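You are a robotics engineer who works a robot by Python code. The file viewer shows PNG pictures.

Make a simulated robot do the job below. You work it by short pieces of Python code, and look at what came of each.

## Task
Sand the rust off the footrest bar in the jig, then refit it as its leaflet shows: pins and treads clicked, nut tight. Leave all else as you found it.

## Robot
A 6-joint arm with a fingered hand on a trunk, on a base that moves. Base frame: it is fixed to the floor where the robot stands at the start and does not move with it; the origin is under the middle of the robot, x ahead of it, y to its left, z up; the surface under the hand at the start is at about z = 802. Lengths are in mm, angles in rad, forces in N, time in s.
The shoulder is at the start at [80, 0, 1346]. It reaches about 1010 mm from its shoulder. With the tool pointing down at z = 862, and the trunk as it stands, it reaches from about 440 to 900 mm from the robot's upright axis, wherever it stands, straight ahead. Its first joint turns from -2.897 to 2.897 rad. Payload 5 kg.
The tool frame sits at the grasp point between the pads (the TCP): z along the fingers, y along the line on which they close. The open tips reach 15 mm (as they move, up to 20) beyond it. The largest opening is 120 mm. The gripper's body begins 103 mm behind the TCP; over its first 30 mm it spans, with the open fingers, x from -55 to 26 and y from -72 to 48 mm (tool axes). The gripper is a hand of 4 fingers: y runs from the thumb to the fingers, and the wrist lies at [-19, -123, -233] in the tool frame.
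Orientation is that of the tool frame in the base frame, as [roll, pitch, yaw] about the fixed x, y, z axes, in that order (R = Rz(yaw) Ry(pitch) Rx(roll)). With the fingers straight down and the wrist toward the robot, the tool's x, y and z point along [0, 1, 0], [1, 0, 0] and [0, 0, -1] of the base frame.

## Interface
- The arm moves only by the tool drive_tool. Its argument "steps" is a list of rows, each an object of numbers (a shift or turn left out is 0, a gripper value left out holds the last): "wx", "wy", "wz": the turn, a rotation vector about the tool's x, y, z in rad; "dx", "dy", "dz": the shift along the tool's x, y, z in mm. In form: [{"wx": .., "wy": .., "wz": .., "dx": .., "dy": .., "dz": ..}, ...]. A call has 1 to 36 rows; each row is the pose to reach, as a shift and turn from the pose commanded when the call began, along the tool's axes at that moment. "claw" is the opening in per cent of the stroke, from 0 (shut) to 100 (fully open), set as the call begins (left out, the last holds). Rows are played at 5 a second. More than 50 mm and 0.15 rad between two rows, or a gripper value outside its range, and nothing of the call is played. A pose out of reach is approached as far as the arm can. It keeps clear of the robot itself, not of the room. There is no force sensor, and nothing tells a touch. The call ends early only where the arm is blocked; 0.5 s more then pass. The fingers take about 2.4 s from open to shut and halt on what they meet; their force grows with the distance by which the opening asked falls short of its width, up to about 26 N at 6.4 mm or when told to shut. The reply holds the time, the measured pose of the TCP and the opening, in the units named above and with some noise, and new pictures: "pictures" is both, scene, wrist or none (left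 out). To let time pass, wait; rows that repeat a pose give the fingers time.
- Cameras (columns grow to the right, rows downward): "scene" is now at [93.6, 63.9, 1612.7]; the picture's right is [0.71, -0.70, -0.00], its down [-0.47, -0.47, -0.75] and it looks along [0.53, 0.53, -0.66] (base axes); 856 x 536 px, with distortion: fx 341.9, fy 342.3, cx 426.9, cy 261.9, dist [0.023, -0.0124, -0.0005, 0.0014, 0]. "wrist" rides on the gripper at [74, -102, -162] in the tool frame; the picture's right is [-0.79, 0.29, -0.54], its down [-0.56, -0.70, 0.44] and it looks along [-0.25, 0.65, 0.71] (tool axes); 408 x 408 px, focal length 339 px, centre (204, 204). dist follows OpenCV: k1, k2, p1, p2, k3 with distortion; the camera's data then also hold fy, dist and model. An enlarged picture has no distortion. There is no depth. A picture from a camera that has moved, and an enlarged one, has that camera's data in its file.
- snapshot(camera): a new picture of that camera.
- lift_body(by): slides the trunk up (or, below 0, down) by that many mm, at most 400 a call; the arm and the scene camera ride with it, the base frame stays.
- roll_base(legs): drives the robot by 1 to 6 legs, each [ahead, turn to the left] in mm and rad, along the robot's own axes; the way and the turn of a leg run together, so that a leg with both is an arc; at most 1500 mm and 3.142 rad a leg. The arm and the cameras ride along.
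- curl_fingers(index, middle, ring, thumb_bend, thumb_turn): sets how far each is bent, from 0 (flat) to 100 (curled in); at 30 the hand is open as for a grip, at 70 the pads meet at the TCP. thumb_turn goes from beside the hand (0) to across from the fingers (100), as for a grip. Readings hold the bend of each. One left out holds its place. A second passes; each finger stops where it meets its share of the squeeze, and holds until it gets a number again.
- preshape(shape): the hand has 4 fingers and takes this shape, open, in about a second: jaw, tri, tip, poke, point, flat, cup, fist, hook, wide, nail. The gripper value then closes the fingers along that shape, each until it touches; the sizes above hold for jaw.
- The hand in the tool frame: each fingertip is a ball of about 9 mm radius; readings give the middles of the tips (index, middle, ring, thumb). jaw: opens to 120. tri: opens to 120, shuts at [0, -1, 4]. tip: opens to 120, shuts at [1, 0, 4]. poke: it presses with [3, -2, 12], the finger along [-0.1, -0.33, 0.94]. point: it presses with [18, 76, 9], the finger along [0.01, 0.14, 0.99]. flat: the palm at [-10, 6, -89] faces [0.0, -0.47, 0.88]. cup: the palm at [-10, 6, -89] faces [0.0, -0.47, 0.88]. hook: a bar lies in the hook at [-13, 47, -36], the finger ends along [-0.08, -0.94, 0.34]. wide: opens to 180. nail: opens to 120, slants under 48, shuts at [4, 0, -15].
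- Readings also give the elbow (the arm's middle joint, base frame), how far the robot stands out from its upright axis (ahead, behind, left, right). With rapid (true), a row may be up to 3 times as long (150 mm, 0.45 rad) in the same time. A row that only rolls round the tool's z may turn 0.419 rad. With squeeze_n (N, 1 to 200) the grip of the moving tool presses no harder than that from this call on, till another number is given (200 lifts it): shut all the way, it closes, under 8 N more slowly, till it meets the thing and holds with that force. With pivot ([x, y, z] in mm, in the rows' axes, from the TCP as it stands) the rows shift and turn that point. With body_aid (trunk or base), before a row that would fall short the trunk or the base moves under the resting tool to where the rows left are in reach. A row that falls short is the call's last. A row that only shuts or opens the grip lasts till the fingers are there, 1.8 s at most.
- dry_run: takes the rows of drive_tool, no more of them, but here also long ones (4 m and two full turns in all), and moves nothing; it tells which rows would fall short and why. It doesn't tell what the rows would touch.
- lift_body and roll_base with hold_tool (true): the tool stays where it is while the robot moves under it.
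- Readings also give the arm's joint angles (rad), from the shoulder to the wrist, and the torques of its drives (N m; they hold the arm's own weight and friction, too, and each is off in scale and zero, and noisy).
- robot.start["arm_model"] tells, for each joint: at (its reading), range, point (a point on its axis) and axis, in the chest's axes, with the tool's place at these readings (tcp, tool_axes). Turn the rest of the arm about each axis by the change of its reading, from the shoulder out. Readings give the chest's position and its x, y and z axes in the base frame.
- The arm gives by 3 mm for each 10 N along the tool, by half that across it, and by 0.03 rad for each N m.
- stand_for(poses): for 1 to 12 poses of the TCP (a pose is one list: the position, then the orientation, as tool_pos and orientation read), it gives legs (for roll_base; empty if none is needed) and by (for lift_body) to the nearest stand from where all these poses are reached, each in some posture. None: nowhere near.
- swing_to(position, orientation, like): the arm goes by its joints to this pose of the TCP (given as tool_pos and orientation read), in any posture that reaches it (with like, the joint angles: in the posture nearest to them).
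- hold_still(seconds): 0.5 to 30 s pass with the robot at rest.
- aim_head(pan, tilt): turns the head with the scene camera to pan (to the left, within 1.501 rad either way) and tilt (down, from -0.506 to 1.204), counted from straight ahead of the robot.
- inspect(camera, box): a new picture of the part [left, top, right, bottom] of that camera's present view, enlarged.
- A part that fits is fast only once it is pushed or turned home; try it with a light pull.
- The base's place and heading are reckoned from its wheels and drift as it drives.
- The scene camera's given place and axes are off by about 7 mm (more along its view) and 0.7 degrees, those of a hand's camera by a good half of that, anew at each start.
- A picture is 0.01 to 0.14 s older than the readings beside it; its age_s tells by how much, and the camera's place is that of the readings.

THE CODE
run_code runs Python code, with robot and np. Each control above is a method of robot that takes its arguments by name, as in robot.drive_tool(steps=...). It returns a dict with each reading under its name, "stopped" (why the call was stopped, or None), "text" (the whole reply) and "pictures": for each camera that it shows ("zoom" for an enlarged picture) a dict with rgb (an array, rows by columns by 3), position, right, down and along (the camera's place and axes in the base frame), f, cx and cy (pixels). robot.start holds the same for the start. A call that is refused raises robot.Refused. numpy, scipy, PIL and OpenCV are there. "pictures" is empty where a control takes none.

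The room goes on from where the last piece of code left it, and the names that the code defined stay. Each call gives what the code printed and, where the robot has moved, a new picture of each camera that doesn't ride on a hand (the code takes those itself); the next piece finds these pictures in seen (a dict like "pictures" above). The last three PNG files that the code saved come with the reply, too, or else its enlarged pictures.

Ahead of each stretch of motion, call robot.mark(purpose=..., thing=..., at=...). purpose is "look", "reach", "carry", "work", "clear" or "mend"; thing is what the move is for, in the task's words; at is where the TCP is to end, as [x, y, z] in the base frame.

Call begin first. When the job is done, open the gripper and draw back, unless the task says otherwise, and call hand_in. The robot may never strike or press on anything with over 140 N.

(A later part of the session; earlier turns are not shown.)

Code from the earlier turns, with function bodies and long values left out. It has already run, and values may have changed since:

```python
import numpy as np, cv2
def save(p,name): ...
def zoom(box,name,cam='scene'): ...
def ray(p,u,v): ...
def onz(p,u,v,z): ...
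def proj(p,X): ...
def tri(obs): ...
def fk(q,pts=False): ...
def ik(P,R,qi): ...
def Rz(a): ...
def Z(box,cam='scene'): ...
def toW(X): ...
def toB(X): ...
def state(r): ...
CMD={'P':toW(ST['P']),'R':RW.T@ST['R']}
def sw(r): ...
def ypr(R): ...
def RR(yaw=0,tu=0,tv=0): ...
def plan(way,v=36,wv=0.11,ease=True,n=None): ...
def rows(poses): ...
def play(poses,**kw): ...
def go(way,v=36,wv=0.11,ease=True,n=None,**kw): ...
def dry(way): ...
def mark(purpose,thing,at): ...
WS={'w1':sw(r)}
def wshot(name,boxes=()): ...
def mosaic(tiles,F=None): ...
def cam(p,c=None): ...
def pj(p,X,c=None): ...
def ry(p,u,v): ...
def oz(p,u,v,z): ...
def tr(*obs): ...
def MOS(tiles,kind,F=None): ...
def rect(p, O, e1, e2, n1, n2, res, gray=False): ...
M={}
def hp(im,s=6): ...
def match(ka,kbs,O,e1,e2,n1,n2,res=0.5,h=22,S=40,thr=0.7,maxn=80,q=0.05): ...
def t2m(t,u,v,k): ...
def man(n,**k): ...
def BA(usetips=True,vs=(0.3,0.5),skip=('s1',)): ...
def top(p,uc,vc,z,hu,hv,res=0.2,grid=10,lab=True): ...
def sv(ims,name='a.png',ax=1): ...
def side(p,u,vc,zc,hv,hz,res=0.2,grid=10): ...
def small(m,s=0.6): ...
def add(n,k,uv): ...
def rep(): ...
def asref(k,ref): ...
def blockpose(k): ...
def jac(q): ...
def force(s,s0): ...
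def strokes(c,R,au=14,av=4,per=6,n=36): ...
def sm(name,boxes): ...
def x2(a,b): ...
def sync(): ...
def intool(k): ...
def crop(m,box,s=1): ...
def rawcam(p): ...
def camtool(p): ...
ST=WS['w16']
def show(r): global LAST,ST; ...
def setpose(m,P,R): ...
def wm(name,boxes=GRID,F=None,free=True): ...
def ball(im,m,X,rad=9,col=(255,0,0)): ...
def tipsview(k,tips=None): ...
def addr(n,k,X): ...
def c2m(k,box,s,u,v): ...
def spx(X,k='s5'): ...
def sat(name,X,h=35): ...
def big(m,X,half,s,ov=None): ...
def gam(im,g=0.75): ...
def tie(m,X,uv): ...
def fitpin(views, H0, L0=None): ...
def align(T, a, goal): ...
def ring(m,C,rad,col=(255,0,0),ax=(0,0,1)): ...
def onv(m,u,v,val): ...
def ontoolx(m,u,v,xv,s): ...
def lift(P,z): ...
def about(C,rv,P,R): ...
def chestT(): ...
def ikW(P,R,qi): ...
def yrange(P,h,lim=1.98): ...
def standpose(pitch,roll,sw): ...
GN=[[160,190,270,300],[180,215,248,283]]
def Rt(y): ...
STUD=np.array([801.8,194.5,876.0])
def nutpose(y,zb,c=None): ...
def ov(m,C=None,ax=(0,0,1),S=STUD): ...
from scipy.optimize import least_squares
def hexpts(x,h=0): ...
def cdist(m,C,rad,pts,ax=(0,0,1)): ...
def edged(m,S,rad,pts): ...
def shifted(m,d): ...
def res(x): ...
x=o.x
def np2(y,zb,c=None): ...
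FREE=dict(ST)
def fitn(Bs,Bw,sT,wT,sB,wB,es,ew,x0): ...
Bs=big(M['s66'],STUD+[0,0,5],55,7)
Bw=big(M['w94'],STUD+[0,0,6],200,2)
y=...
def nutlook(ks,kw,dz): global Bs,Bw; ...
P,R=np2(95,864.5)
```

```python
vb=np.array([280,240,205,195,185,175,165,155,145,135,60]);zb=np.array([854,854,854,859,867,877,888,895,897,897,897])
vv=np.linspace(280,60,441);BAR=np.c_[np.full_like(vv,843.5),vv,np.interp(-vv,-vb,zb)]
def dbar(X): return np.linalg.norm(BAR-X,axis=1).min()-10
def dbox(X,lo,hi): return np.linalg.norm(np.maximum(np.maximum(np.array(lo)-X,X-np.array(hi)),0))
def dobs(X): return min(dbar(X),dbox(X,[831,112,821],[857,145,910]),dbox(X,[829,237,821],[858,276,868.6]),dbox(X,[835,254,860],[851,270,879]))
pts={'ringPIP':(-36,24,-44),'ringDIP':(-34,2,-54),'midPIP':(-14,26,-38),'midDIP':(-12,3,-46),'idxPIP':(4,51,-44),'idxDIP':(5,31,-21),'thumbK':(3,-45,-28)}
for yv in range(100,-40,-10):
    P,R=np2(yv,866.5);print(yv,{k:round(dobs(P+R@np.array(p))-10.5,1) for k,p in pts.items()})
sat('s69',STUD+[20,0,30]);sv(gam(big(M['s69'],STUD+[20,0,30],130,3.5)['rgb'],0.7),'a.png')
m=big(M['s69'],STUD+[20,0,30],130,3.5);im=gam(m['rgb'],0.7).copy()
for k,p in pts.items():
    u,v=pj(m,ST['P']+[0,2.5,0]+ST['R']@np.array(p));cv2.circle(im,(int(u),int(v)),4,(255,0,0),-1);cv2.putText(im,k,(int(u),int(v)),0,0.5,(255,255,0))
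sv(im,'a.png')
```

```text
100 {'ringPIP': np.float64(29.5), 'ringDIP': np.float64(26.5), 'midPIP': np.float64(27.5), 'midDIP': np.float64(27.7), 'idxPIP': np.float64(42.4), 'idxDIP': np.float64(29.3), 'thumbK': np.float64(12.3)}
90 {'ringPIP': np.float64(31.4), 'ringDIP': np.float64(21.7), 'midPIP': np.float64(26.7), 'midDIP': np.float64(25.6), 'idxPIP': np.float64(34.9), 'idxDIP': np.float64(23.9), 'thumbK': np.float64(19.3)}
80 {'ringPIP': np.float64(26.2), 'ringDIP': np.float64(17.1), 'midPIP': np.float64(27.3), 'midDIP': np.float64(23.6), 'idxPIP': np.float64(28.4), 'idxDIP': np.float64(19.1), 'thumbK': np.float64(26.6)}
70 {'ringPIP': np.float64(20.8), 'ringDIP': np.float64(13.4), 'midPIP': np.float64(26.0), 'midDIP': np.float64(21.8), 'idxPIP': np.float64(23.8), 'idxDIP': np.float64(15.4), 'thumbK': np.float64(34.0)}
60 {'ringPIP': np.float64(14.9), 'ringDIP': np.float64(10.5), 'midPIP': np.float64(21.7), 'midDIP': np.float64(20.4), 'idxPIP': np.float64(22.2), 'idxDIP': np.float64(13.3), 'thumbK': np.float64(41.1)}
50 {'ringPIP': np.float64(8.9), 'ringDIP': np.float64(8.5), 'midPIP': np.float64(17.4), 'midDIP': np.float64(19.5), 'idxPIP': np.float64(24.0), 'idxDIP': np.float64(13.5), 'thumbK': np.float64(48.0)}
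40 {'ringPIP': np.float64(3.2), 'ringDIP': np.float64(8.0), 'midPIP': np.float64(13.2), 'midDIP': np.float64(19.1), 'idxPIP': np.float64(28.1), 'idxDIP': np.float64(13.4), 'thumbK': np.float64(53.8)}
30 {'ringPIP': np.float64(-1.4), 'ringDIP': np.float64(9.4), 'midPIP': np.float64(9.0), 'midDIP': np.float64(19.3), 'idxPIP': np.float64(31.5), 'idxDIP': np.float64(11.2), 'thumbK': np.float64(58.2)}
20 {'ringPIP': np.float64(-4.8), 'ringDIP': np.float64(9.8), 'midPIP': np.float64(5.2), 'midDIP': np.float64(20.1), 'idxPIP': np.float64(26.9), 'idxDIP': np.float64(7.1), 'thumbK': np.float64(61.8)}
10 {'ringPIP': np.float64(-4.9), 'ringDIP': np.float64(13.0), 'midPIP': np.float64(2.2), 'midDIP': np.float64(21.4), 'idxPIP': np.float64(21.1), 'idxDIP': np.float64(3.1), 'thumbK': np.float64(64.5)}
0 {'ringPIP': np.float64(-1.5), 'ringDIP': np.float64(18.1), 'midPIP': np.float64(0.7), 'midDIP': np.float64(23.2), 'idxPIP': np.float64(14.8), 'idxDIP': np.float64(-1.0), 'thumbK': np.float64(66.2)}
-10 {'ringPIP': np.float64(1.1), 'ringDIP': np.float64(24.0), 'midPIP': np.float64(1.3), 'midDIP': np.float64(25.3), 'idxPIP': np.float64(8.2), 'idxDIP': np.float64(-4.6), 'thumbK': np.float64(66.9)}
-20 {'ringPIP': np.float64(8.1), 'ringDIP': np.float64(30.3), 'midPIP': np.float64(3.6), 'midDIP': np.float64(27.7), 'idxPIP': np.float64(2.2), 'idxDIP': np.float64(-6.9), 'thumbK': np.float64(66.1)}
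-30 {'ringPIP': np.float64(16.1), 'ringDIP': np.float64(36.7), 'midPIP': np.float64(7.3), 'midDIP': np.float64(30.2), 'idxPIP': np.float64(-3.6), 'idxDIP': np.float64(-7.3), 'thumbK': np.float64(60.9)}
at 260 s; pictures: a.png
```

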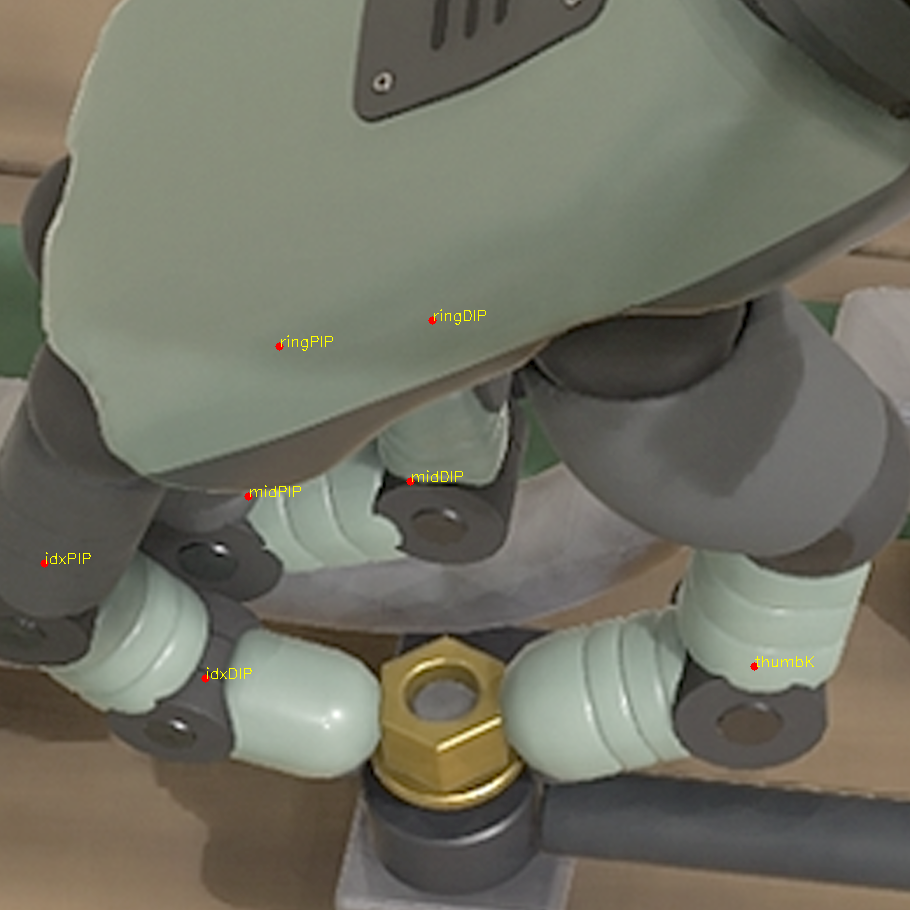

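```python
way=[np2(yv,864.5) for yv in np.linspace(95,36,8)[1:]]
print(dry(way)[:300])
mark('work','nut',way[-1][0])
r=go(way,v=10,wv=0.14);print(force(ST,FREE))
nutlook('s70','w97',-9)
```

```text
every row is in reach
fingertips at the last pose, as now bent (base frame): [[765.0, 344.0, 873.0], [763.0, 320.0, 928.0], [777.0, 303.0, 938.0], [743.0, 318.0, 874.0]]
t 262.2 stop None P [805.6  191.01 860.76] err [-0.97 -0.33  1.58] ang [-1.03 -2.1  35.88] w 13.5
[ 5.9  -0.94 -8.85]
[[4.8, 14.7, -14.0], [-11.4, -3.3, -68.5], [-32.5, -5.1, -77.2], [3.0, -20.0, -17.2]]
at 262 s; pictures: scene, a.png
```

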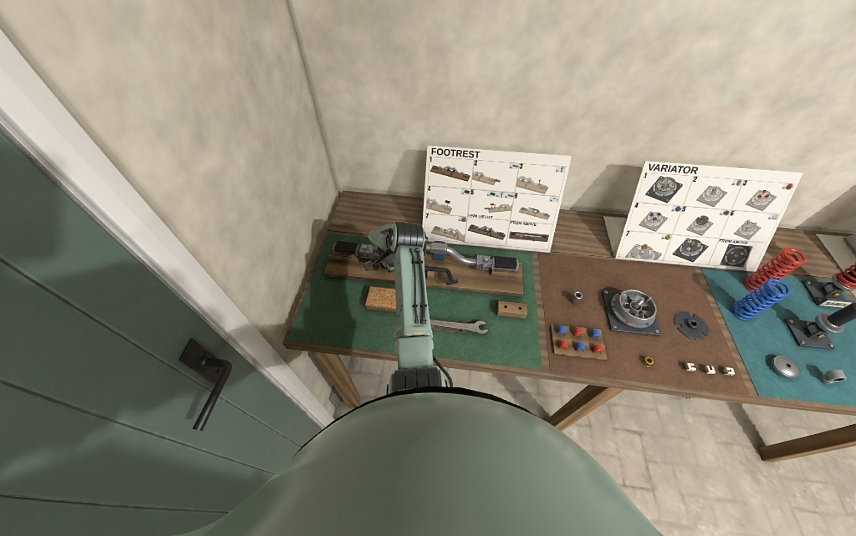

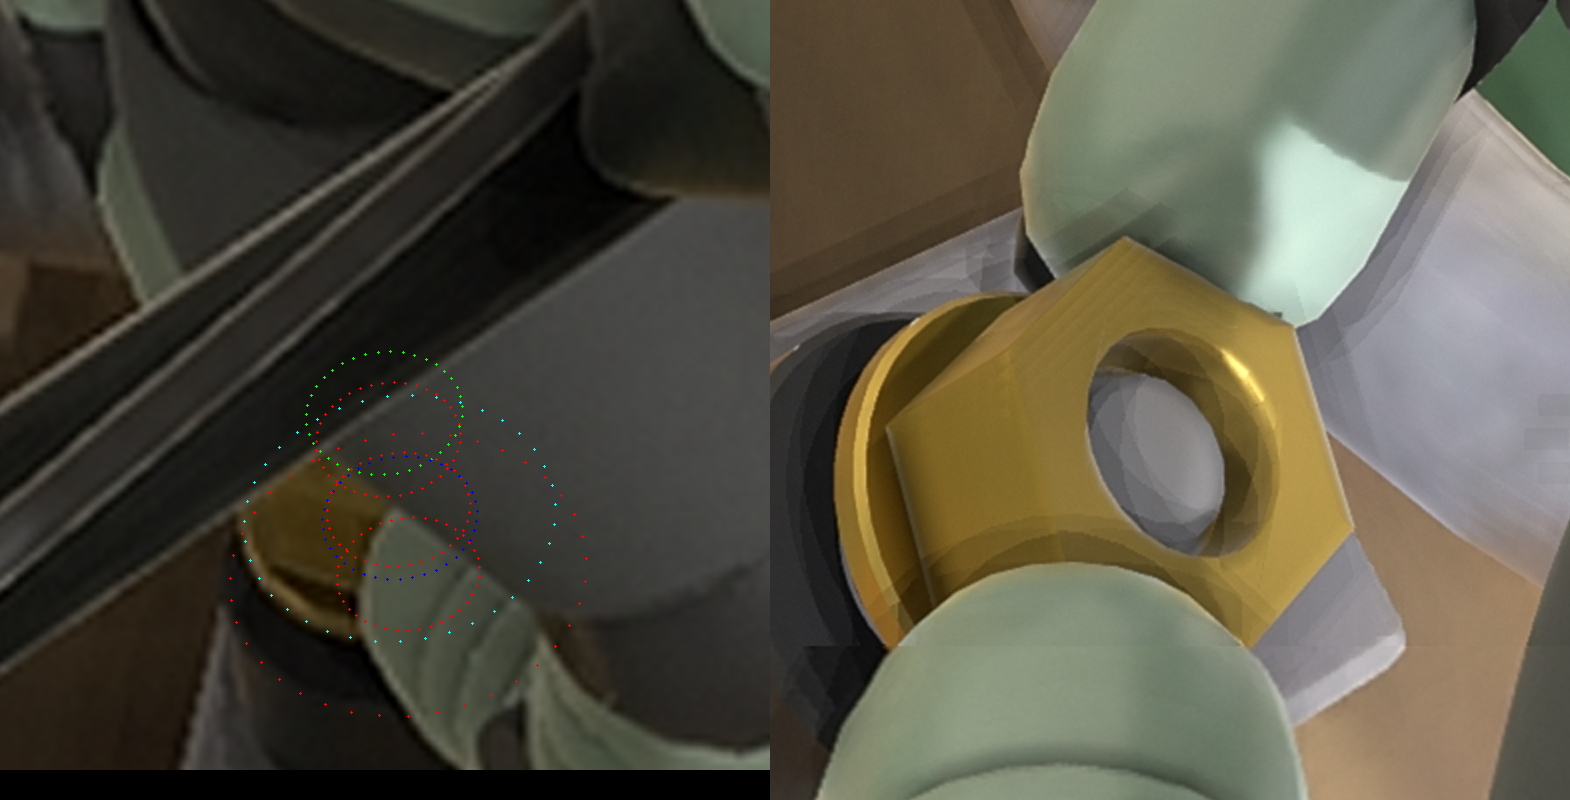

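```python
print(list(M.keys()))
import os;print(sorted(os.listdir('.'))[:80])
z=robot.inspect(camera='scene',box=[420,175,562,264])['pictures']['zoom']['rgb']
sv(cv2.resize(z,None,fx=1.8,fy=1.8,interpolation=cv2.INTER_CUBIC),'a.png')
```

```text
['s1', 's2', 's3', 'w1', 'w2', 'w3', 'w4', 'w5', 'w6', 'tmp', 'w7', 'w8', 'w9', 'w10', 's4', 'w11', 's5', 'w12', 's6', 'w13', 'w14', 'w15', 'w16', 'w17', 'w18', 'w19', 'w20', 'w21', 'w22', 'w23', 's7', 'w24', 's8', 'w25', 's9', 's10', 'w26', 's11', 's12', 'w27', 's13', 'w28', 's14', 's15', 's16', 's17', 'w29', 's18', 'w30', 'w31', 'w32', 'w33', 's19', 'w34', 's20', 'w35', 's21', 'w36', 's22', 'w37', 's23', 'w38', 's24', 'w39', 's25', 'w40', 's26', 'w41', 'w42', 's27', 'w43', 's28', 'w44', 's29', 'w45', 's30', 'w46', 's31', 'w47', 'w48', 's32', 'w49', 's33', 'w50', 's34', 's35', 'w51', 's36', 's37', 'w52', 's38', 'w53', 's39', 'w54', 'w55', 'w56', 's40', 'w57', 's41', 'w58', 's42', 'w59', 's43', 'w60', 's44', 'w61', 's45', 's46', 'w62', 's47', 'w63', 'w64', 'w65', 'w66', 'w67', 'w68', 's48', 'w69', 's49', 'w70', 's50', 'w71', 'w72', 's51', 'w73', 's52', 'w74', 's53', 'w75', 'w76', 'w77', 's54', 'w78', 'w79', 'w80', 's55', 'w81', 's56', 'w82', 's57', 'w83', 'w84', 's58', 'w85', 's59', 'w86', 's60', 's61', 'w87', 's62', 'w88', 'w89', 'w90', 'w91', 's63', 's64', 'w92', 's65', 'w93', 's66', 'w94', 's67', 'w95', 's68', 'w96', 's69', 's70', 'w97']
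['.link', '.mark', '.new', '.shown', 'a.png', 'b.png', 'c.png', 'now.json', 'pics', 'printed.txt']
at 262 s; pictures: a.png
```

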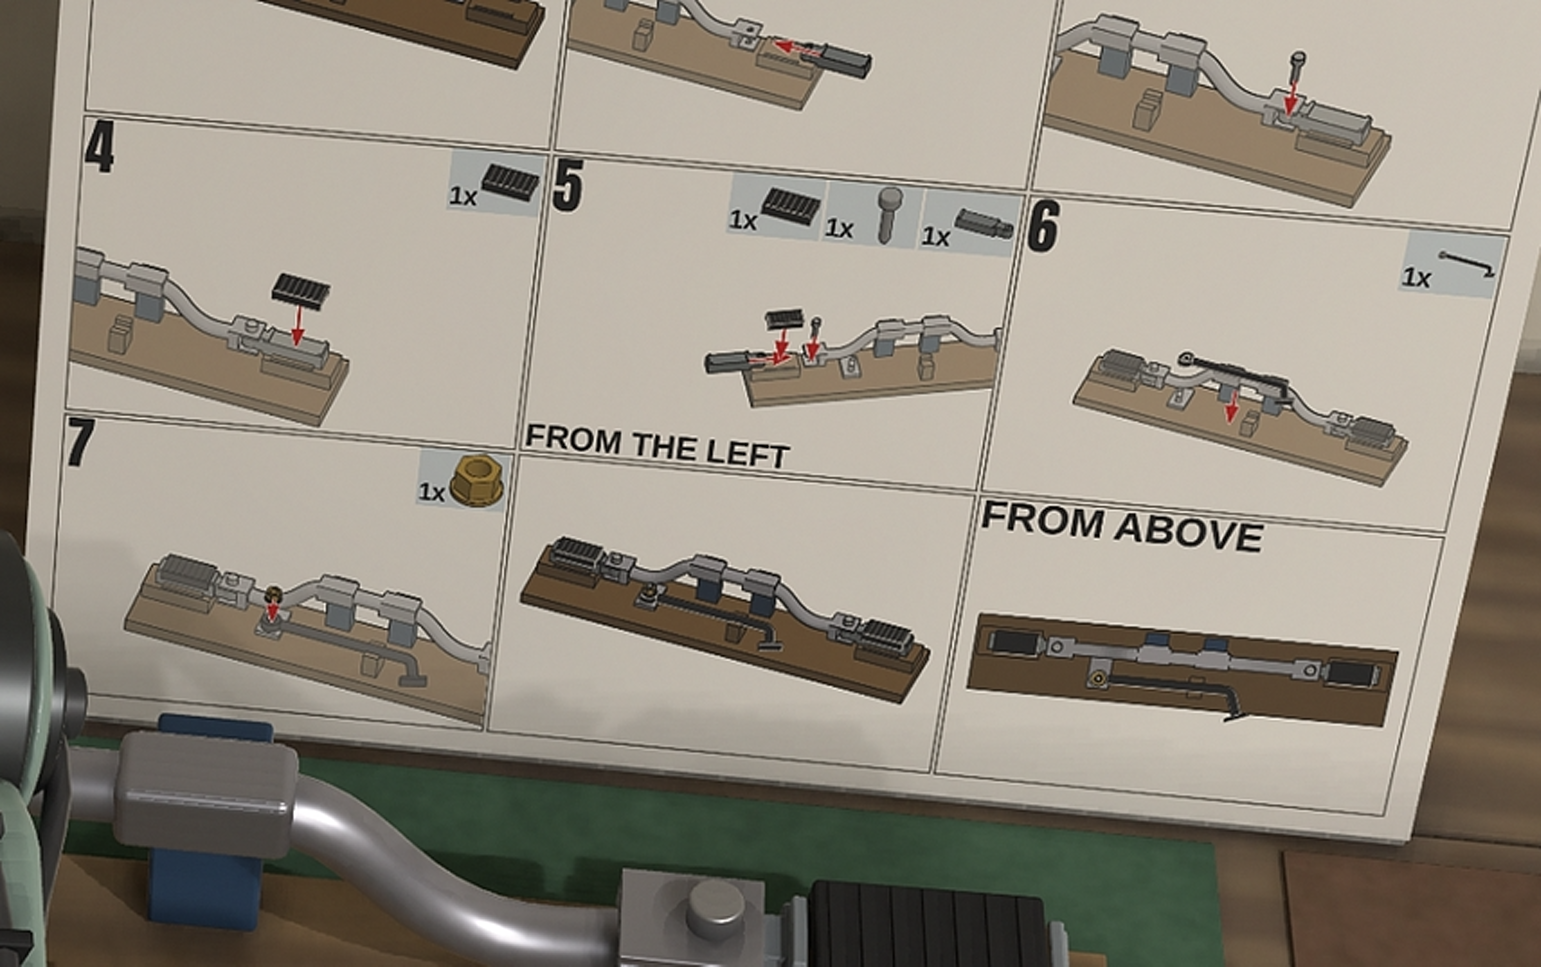

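```python
YP=36;RP=RR(YP,0,0);TIPP=np.array([18,76,9.])
SC=np.array([801.2,192.3])
def fp(ang,rad,z): 
    return np.array([SC[0]+rad*np.cos(np.radians(ang)),SC[1]+rad*np.sin(np.radians(ang)),z])-RP@TIPP,RP
P0=CMD['P'].copy();H=fp(150,25,925)
way=[(P0+[0,0,2],None),(P0+[-2,0,26],None),(P0+[-20,-14,56],RP),H]
print(H[0],dry([(p,CMD['R'] if R is None else R) for p,R in way]+[fp(a,17,872) for a in (0,90,180,270)])[:200])
mark('clear','nut',H[0])
poses=[(P0+[0,0,1],CMD['R']),(P0+[0,0,2],CMD['R'])]+plan(way[1:],v=22)
r=play(poses,claw=27,squeeze_n=200)
mark('reach','nut',H[0])
r=robot.preshape(shape='point');show(r);print(r['fingertips'],r['bend'])
wm('w98',[[120,130,290,300]]);sat('s71',STUD+[0,0,5])
sv([robot.snapshot(camera='wrist')['pictures']['wrist']['rgb'],big(M['s71'],STUD+[0,0,5],55,7)['rgb']],'a.png')
print(pj(M['w98'],STUD),M['w98']['rgb'].shape)
```

```text
[728.64 145.57 934.  ] every row is in reach
fingertips at the last pose, as now bent (base frame): [[724.0, 261.0, 895.0], [723.0, 237.0, 950.0], [738.0, 220.0, 959.0], [702.0, 233.0, 898.0]]
t 264.7 stop None P [728.52 144.13 933.89] err [-0.12 -1.44 -0.11] ang [-0.05 -0.29 35.84] w 32.6
t 266.3 stop None P [728.23 143.92 933.49] err [-0.42 -1.64 -0.51] ang [ 0.04 -0.14 35.83] w 0.0
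[[17.8, 76.8, -0.4], [-13.0, -9.3, -61.2], [-32.7, -12.3, -71.5], [22.9, 40.4, -32.0]] [27.0, 96.0, 98.0, 100.0, 61.0]
[478.77 510.05] (979, 979, 3)
at 266 s; pictures: scene, a.png
```

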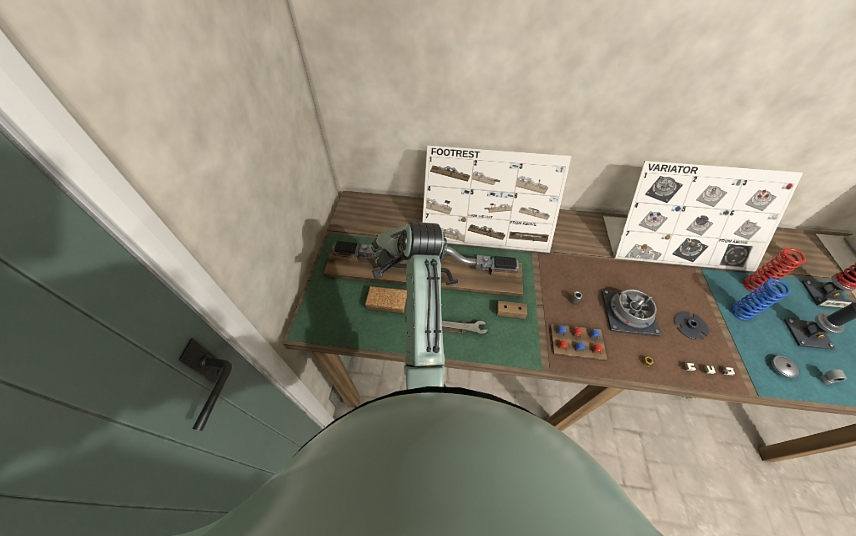

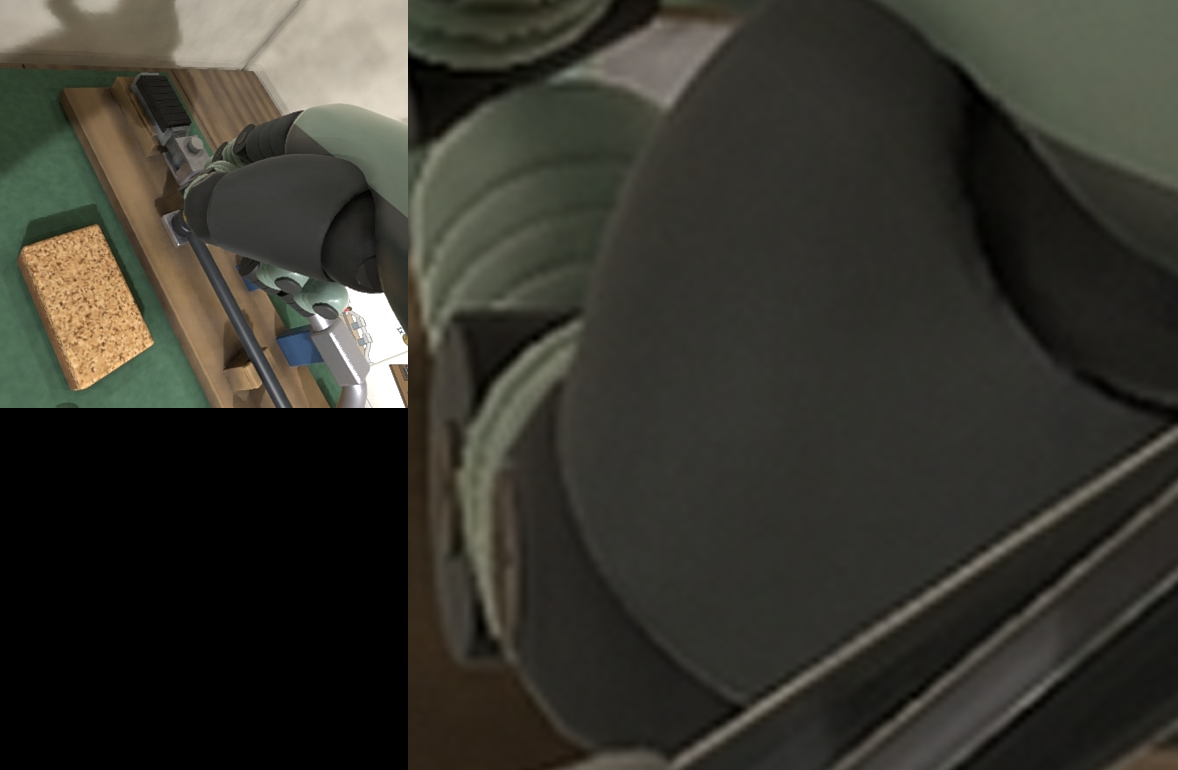

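```python
TIPP=np.array([17.8,76.8,-0.4])
mark('reach','nut',fp(150,24,876)[0])
r=robot.curl_fingers(thumb_bend=30,thumb_turn=100);show(r);print(r['fingertips'],r['bend'])
TIPP=np.array(r['fingertips'][0])
r=go([fp(150,25,900),fp(150,25,876)],v=14);FREE=dict(ST);print(r['fingertips'])
def nl(k):
    global Bw
    p=robot.snapshot(camera='wrist')['pictures']['wrist']
    m0=wm('tmp',[[100,100,300,300]]);u,v=pj(m0,STUD-[0,0,4]);f0=339/m0['f'];u,v=(u-m0['cx'])*f0+204,(v-m0['cy'])*f0+204
    u,v=int(u),int(v);wm(k,[[u-34,v-34,u+34,v+34]]);Bw=big(M[k],STUD-[0,0,4],190,2)
    return Bw['rgb']
sv([robot.snapshot(camera='wrist')['pictures']['wrist']['rgb'],nl('w99')],'a.png')
```

```text
t 267.6 stop None P [728.35 144.04 933.32] err [-0.29 -1.52 -0.68] ang [ 0.08 -0.16 35.87] w 116.6
[[17.2, 74.3, -0.2], [-13.2, -8.1, -68.2], [-33.7, -12.3, -74.1], [2.3, -56.7, 6.0]] [28.0, 100.0, 100.0, 34.0, 98.0]
t 269.5 stop None P [729.86 145.25 876.04] err [ 0.31 -1.96  0.24] ang [ 0.06  0.06 35.9 ] w 130.9
[[17.2, 74.3, -0.2], [-13.2, -8.1, -68.2], [-33.7, -12.3, -74.1], [0.3, -69.9, 1.8]]
at 270 s; pictures: scene, a.png
```

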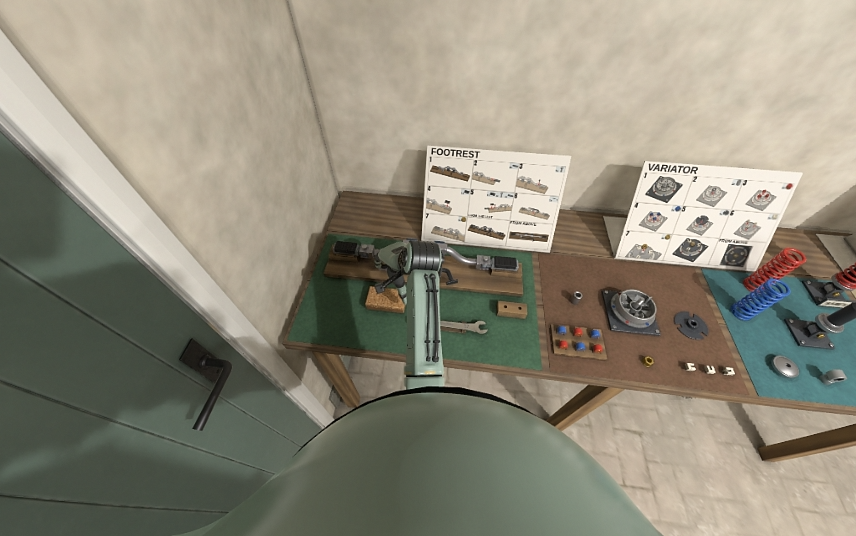

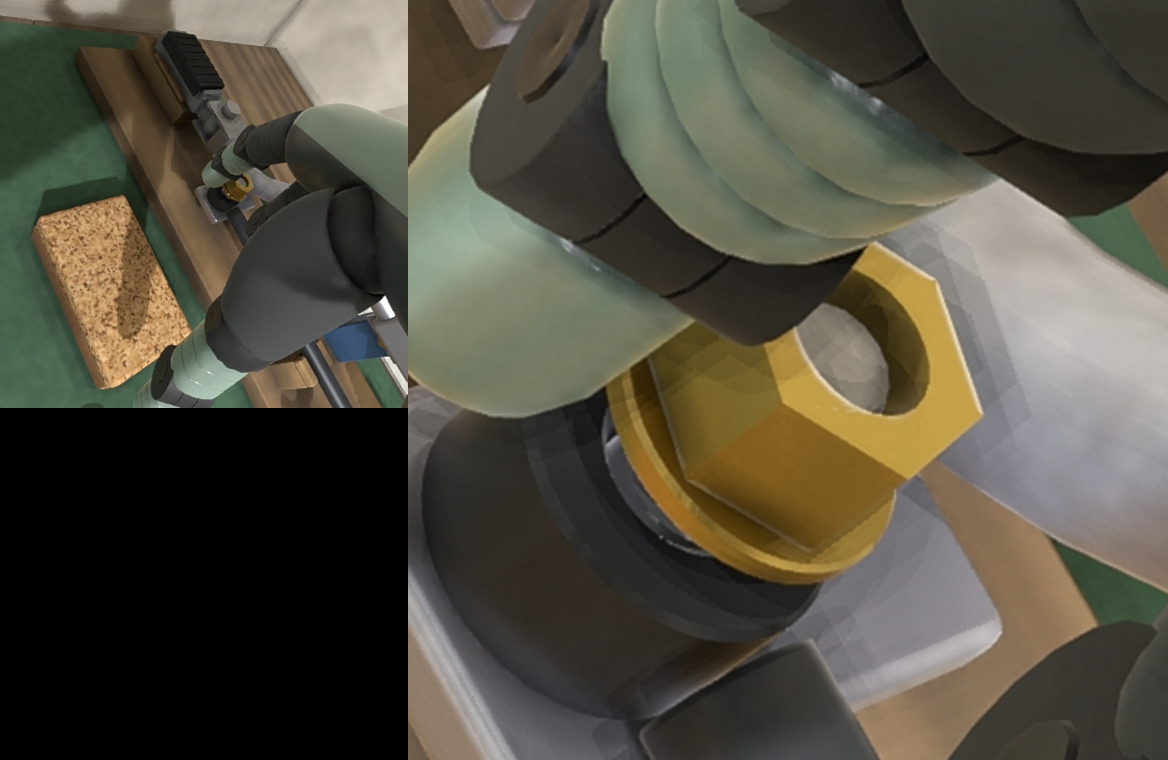

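```python
def hexfit(m,pts,lows={},off=(0,0),z=879,a0=-50):
    def res(y):
        xx=np.r_[y[0],y[1],z,y[3],y[4],y[2],9.88];H=hexpts(xx);L=hexpts(xx,9.85);r=[]
        for k,p in pts.items(): r+=list(pj(m,H[k])+off-p)
        for k,p in lows.items(): r+=list(pj(m,L[k])+off-p)
        return np.r_[r,y[3]*30,y[4]*30]
    o=least_squares(res,np.r_[STUD[:2],np.radians(a0),0,0]);print(o.x[:2],np.degrees(o.x[2:]),'rms',np.sqrt((o.fun**2).mean()));return o.x
print((pj(Bw,hexpts(np.r_[801.2,192.3,879,0,0,np.radians(-47),9.88]))+[408,0]).round())
print(oz(Bw,862-408,343,879))
m=big(M['w99'],STUD-[0,0,4],260,1.5);im=m['rgb'];T=CMD['P']+RP@TIPP;T2=WS['w99']['P']+WS['w99']['R']@TIPP
c=cam(m)[0];ring(m,T2,9,(255,0,0),(T2-c)/np.linalg.norm(T2-c));sv(m['rgb'],'a.png');print(T,T2)
```

```text
[[991. 436.]
 [945. 300.]
 [824. 223.]
 [744. 280.]
 [789. 421.]
 [916. 500.]]
[801.38 193.45 879.  ]
[779.55 204.8  876.  ] [779.77 203.93 876.04]
at 270 s; pictures: a.png
```

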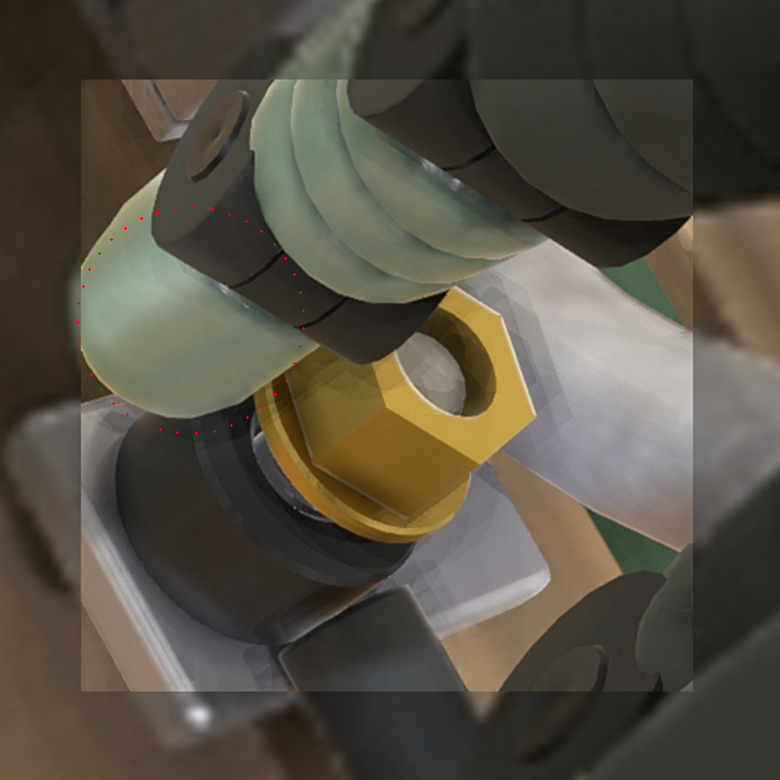

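```python
SC=np.array([801.0,192.8])
def orbit(a0,turns,rad,z0,z1,step=20,lead=True,out=None):
    n=int(round(360*turns/step));ps=[]
    for i in range(1,n+1):
        rr=rad+(3.0 if (lead and i==1) else 0)
        if out is not None and i==n: rr=out
        ps.append(fp(a0-i*step,rr,z0+(z1-z0)*i/n))
    return ps
ps=orbit(150,1.0+20/360,16.3,876,875.5,out=18.5)
mark('work','nut',ps[-1][0])
r=play(ps);print(force(ST,FREE),r['fingertips'])
B0=Bw['rgb'].copy()
sv([B0,nl('w100')],'a.png')
```

```text
t 273.7 stop None P [739.1  148.6  874.66] err [-0.   -0.78 -0.64] ang [-0.    0.08 35.86] w 131.1
[-0.36 -0.53  0.78] [[18.4, 74.7, 0.0], [-13.2, -8.1, -68.2], [-33.7, -12.3, -74.1], [0.3, -69.9, 1.8]]
at 274 s; pictures: scene, a.png
```

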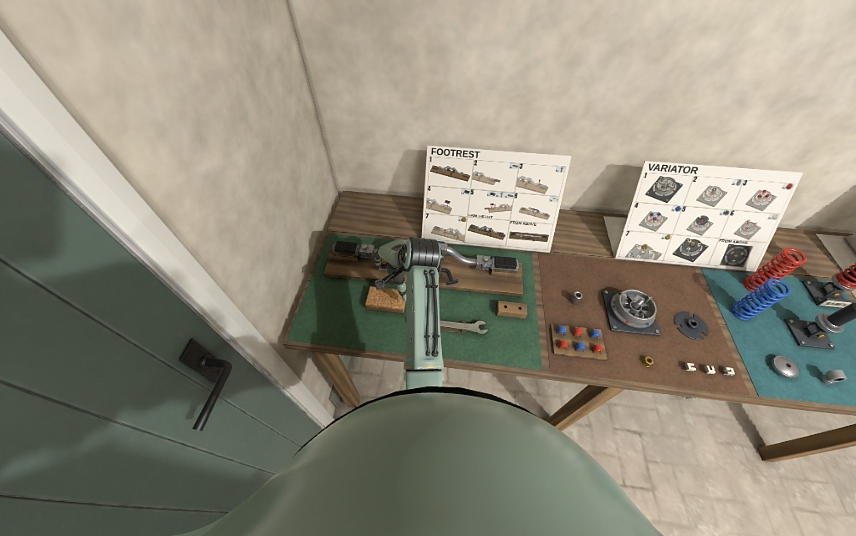

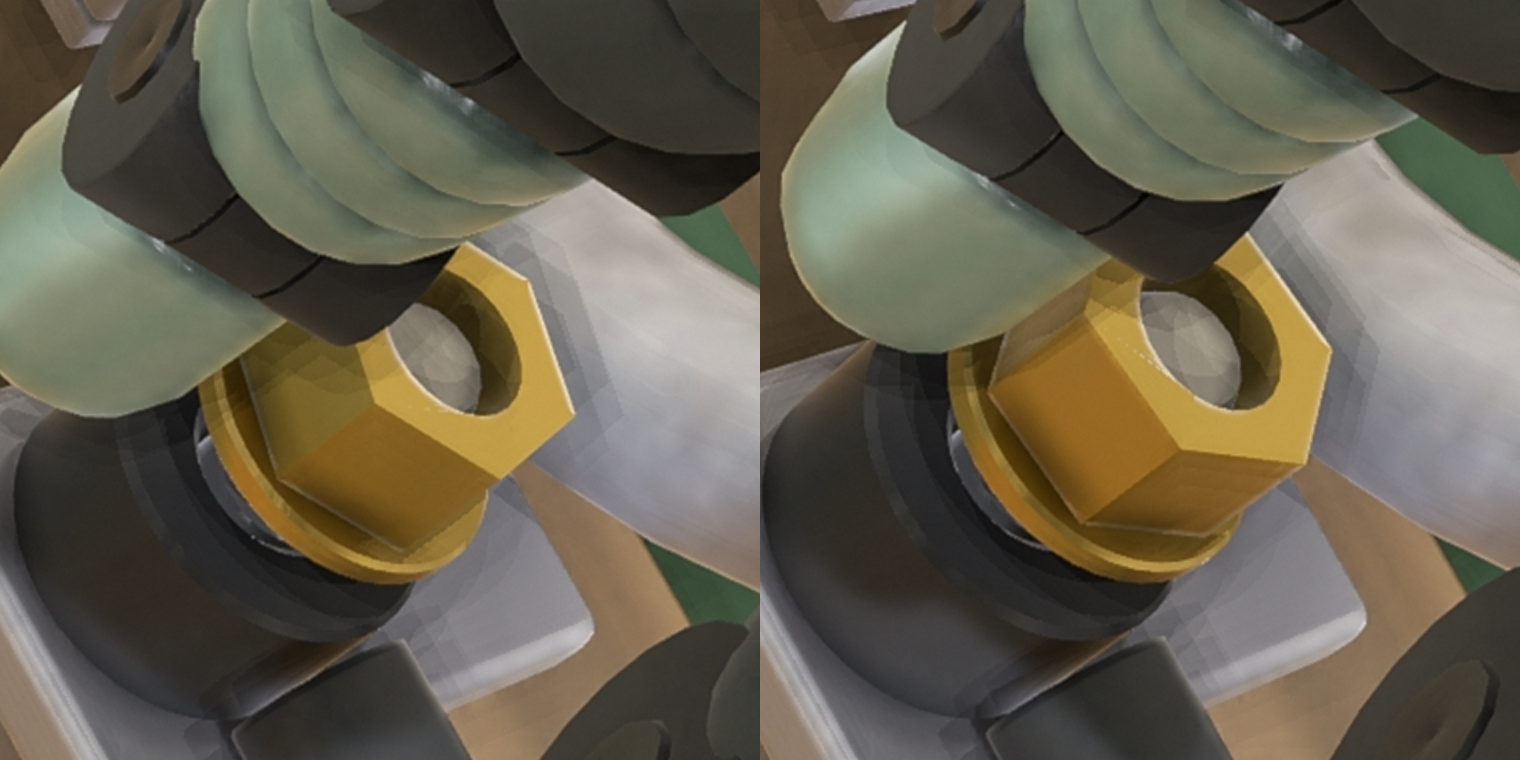

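```python
ims=[Bw['rgb'].copy()]
mark('work','nut',fp(50,16,875.5)[0])
for i,a in enumerate([110,90,70]):
    r=play([fp(a+10,16.3 if i==0 else 15.8,875.5),fp(a,15.8,875.5)]);print(force(ST,FREE),r['fingertips'][0])
    ims.append(nl('w10%d'%(i+1)).copy())
sv([cv2.resize(i,None,fx=.52,fy=.52,interpolation=cv2.INTER_AREA) for i in ims],'a.png')
```

```text
t 274.4 stop None P [745.29 150.05 873.6 ] err [-0.3  -0.01 -1.7 ] ang [ 0.03  0.08 36.  ] w 131.1
[ 0.57 -0.8   1.42] [18.4, 74.7, 0.0]
t 275.1 stop None P [749.47 151.06 875.75] err [-1.53  0.05  0.45] ang [ 0.02  0.   36.09] w 131.4
[-0.14 -1.81  1.49] [18.4, 74.7, 0.0]
t 275.8 stop None P [755.13 149.25 874.97] err [-1.27 -0.81 -0.33] ang [ 0.08  0.02 36.02] w 132.1
[-0.49 -1.89  1.51] [18.1, 75.9, -1.0]
at 276 s; pictures: scene, a.png
```

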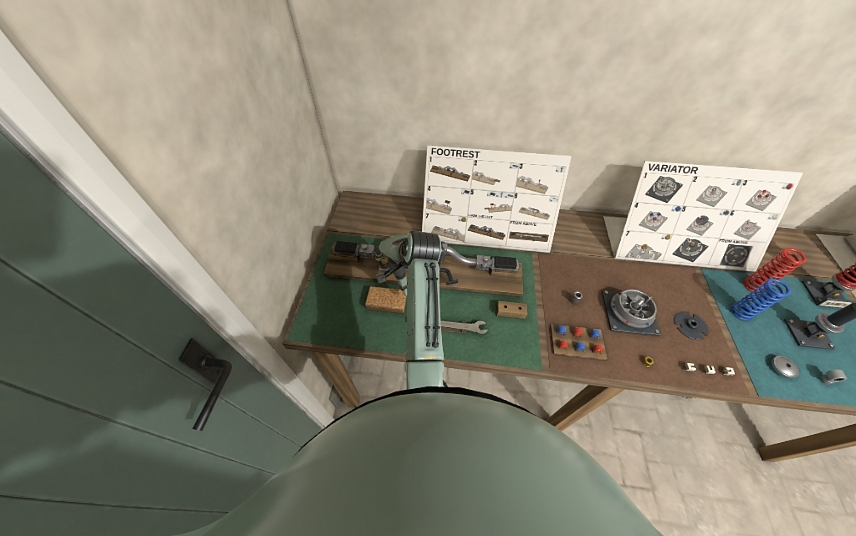

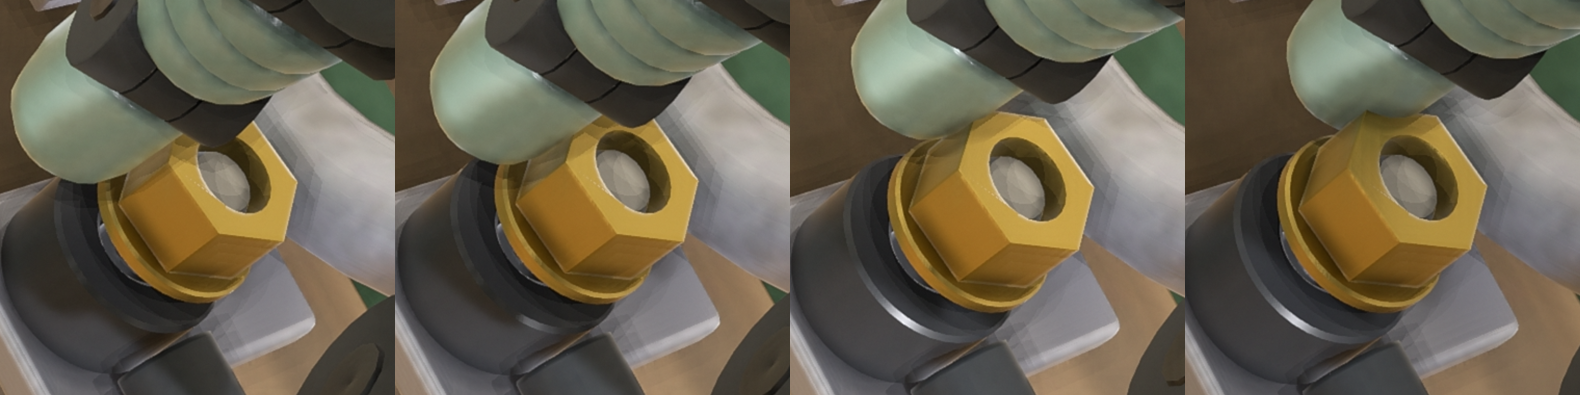

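```python
ims=[Bw['rgb'].copy()]
mark('work','nut',fp(10,13.3,875)[0])
for i,a in enumerate([50,30,10]):
    r=play([fp(a+10,13.3,875),fp(a,13.3,875)]);T=ST['P']+ST['R']@np.array(r['fingertips'][0]);d=T[:2]-SC
    print(force(ST,FREE),r['fingertips'][0],'rad',np.linalg.norm(d),'ang',np.degrees(np.arctan2(d[1],d[0])))
    ims.append(nl('w10%d'%(i+4)).copy())
sv([cv2.resize(i,None,fx=.52,fy=.52,interpolation=cv2.INTER_AREA) for i in ims],'a.png')
```

```text
t 276.5 stop None P [759.11 146.28 875.57] err [-0.44  0.88  0.77] ang [ 0.12 -0.04 36.17] w 133.7
[-0.22 -3.26  1.11] [19.1, 76.8, -1.3] rad 16.74266247464056 ang 58.17673461048683
t 277.4 stop None P [761.78 141.98 874.67] err [-0.74  0.12 -0.13] ang [ 0.03 -0.05 36.18] w 134.7
[-1.69 -4.81  2.13] [18.8, 77.5, -0.9] rad 15.868955381755685 ang 39.54198925228387
t 278.2 stop None P [763.19 137.26 875.01] err [-0.9  -0.26  0.21] ang [ 0.07 -0.01 36.01] w 135.2
[-3.17 -4.16  2.  ] [18.9, 78.8, -1.8] rad 16.01972292484085 ang 22.283585391056125
at 278 s; pictures: scene, a.png
```

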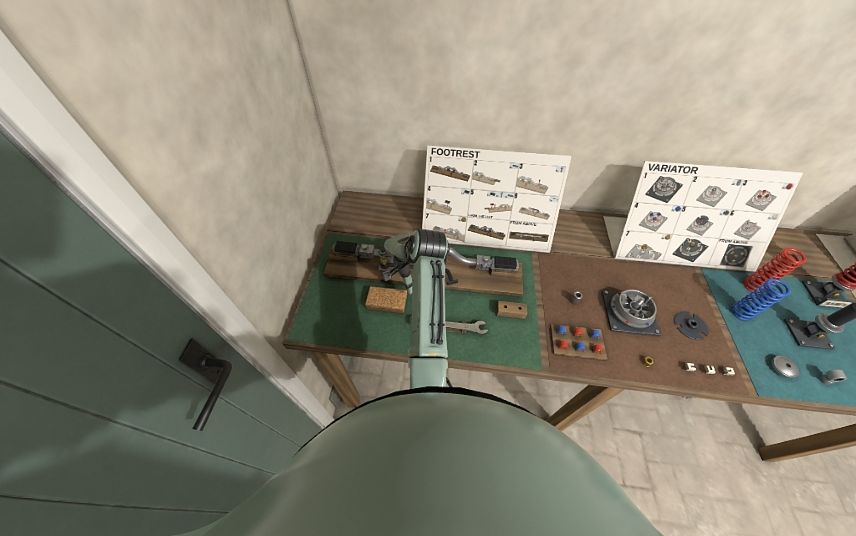

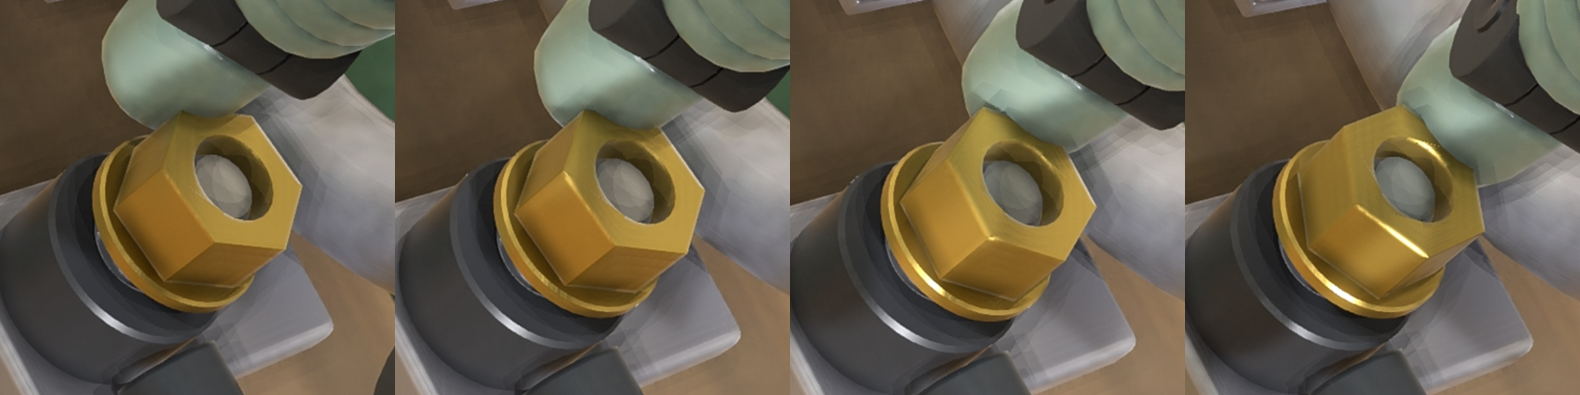

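```python
ps=orbit(10,1.0,13.2,875,874.5,lead=False)
mark('work','nut',ps[-1][0])
def frep(r):
    T=ST['P']+ST['R']@np.array(r['fingertips'][0]);d=T[:2]-SC
    print(force(ST,FREE),r['fingertips'][0],'rad',np.linalg.norm(d),'ang',np.degrees(np.arctan2(d[1],d[0])),'z',T[2])
r=play(ps);frep(r)
B0=Bw['rgb'].copy()
sv([B0,nl('w107')],'a.png')
```

```text
t 282.2 stop None P [763.08 137.18 873.63] err [-0.92 -0.32 -0.67] ang [ 0.11 -0.02 36.11] w 135.3
[-2.59 -3.8   1.95] [18.9, 78.8, -1.8] rad 15.822327163682738 ang 22.63030489861388 z 875.4861673533827
at 282 s; pictures: scene, a.png
```

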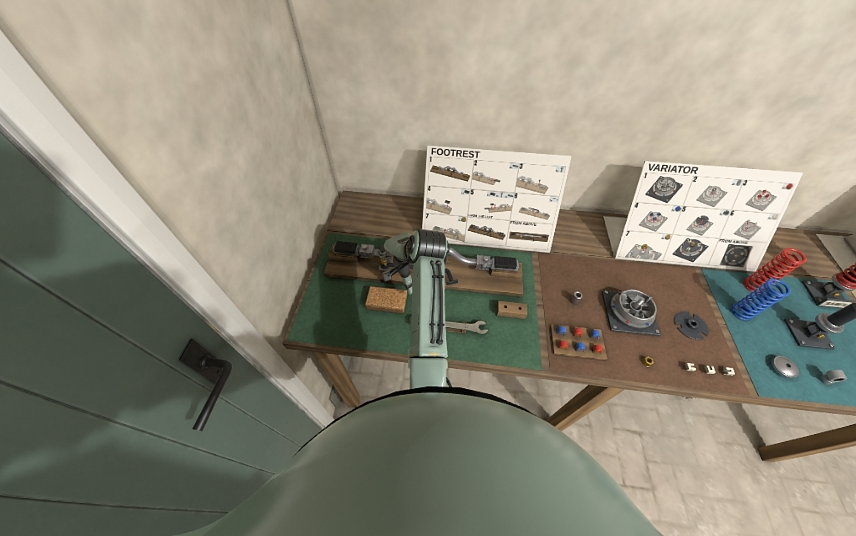

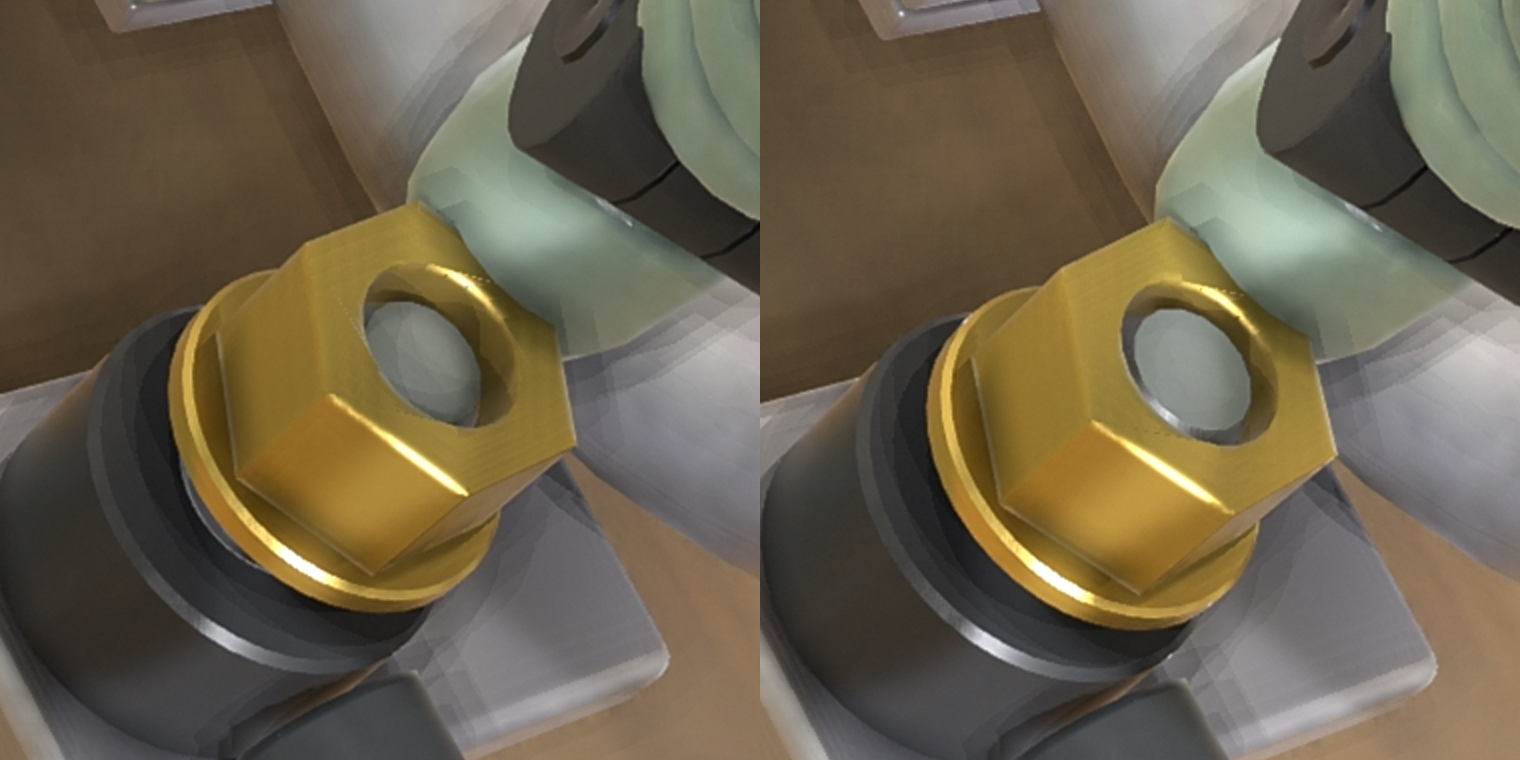

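```python
ps=orbit(10,2.0,13.2,874.5,871.5,lead=False)
mark('work','nut',ps[-1][0])
r=play(ps);frep(r)
B0=Bw['rgb'].copy()
sv([B0,nl('w108')],'a.png')
```

```text
t 289.8 stop None P [765.15 137.71 871.81] err [1.15 0.21 0.51] ang [-0.08 -0.13 36.03] w 135.1
[-2.34 -3.33  1.71] [18.9, 78.8, -1.8] rad 17.991828913739365 ang 21.349818039792826 z 873.7578237207168
at 290 s; pictures: scene, a.png
```

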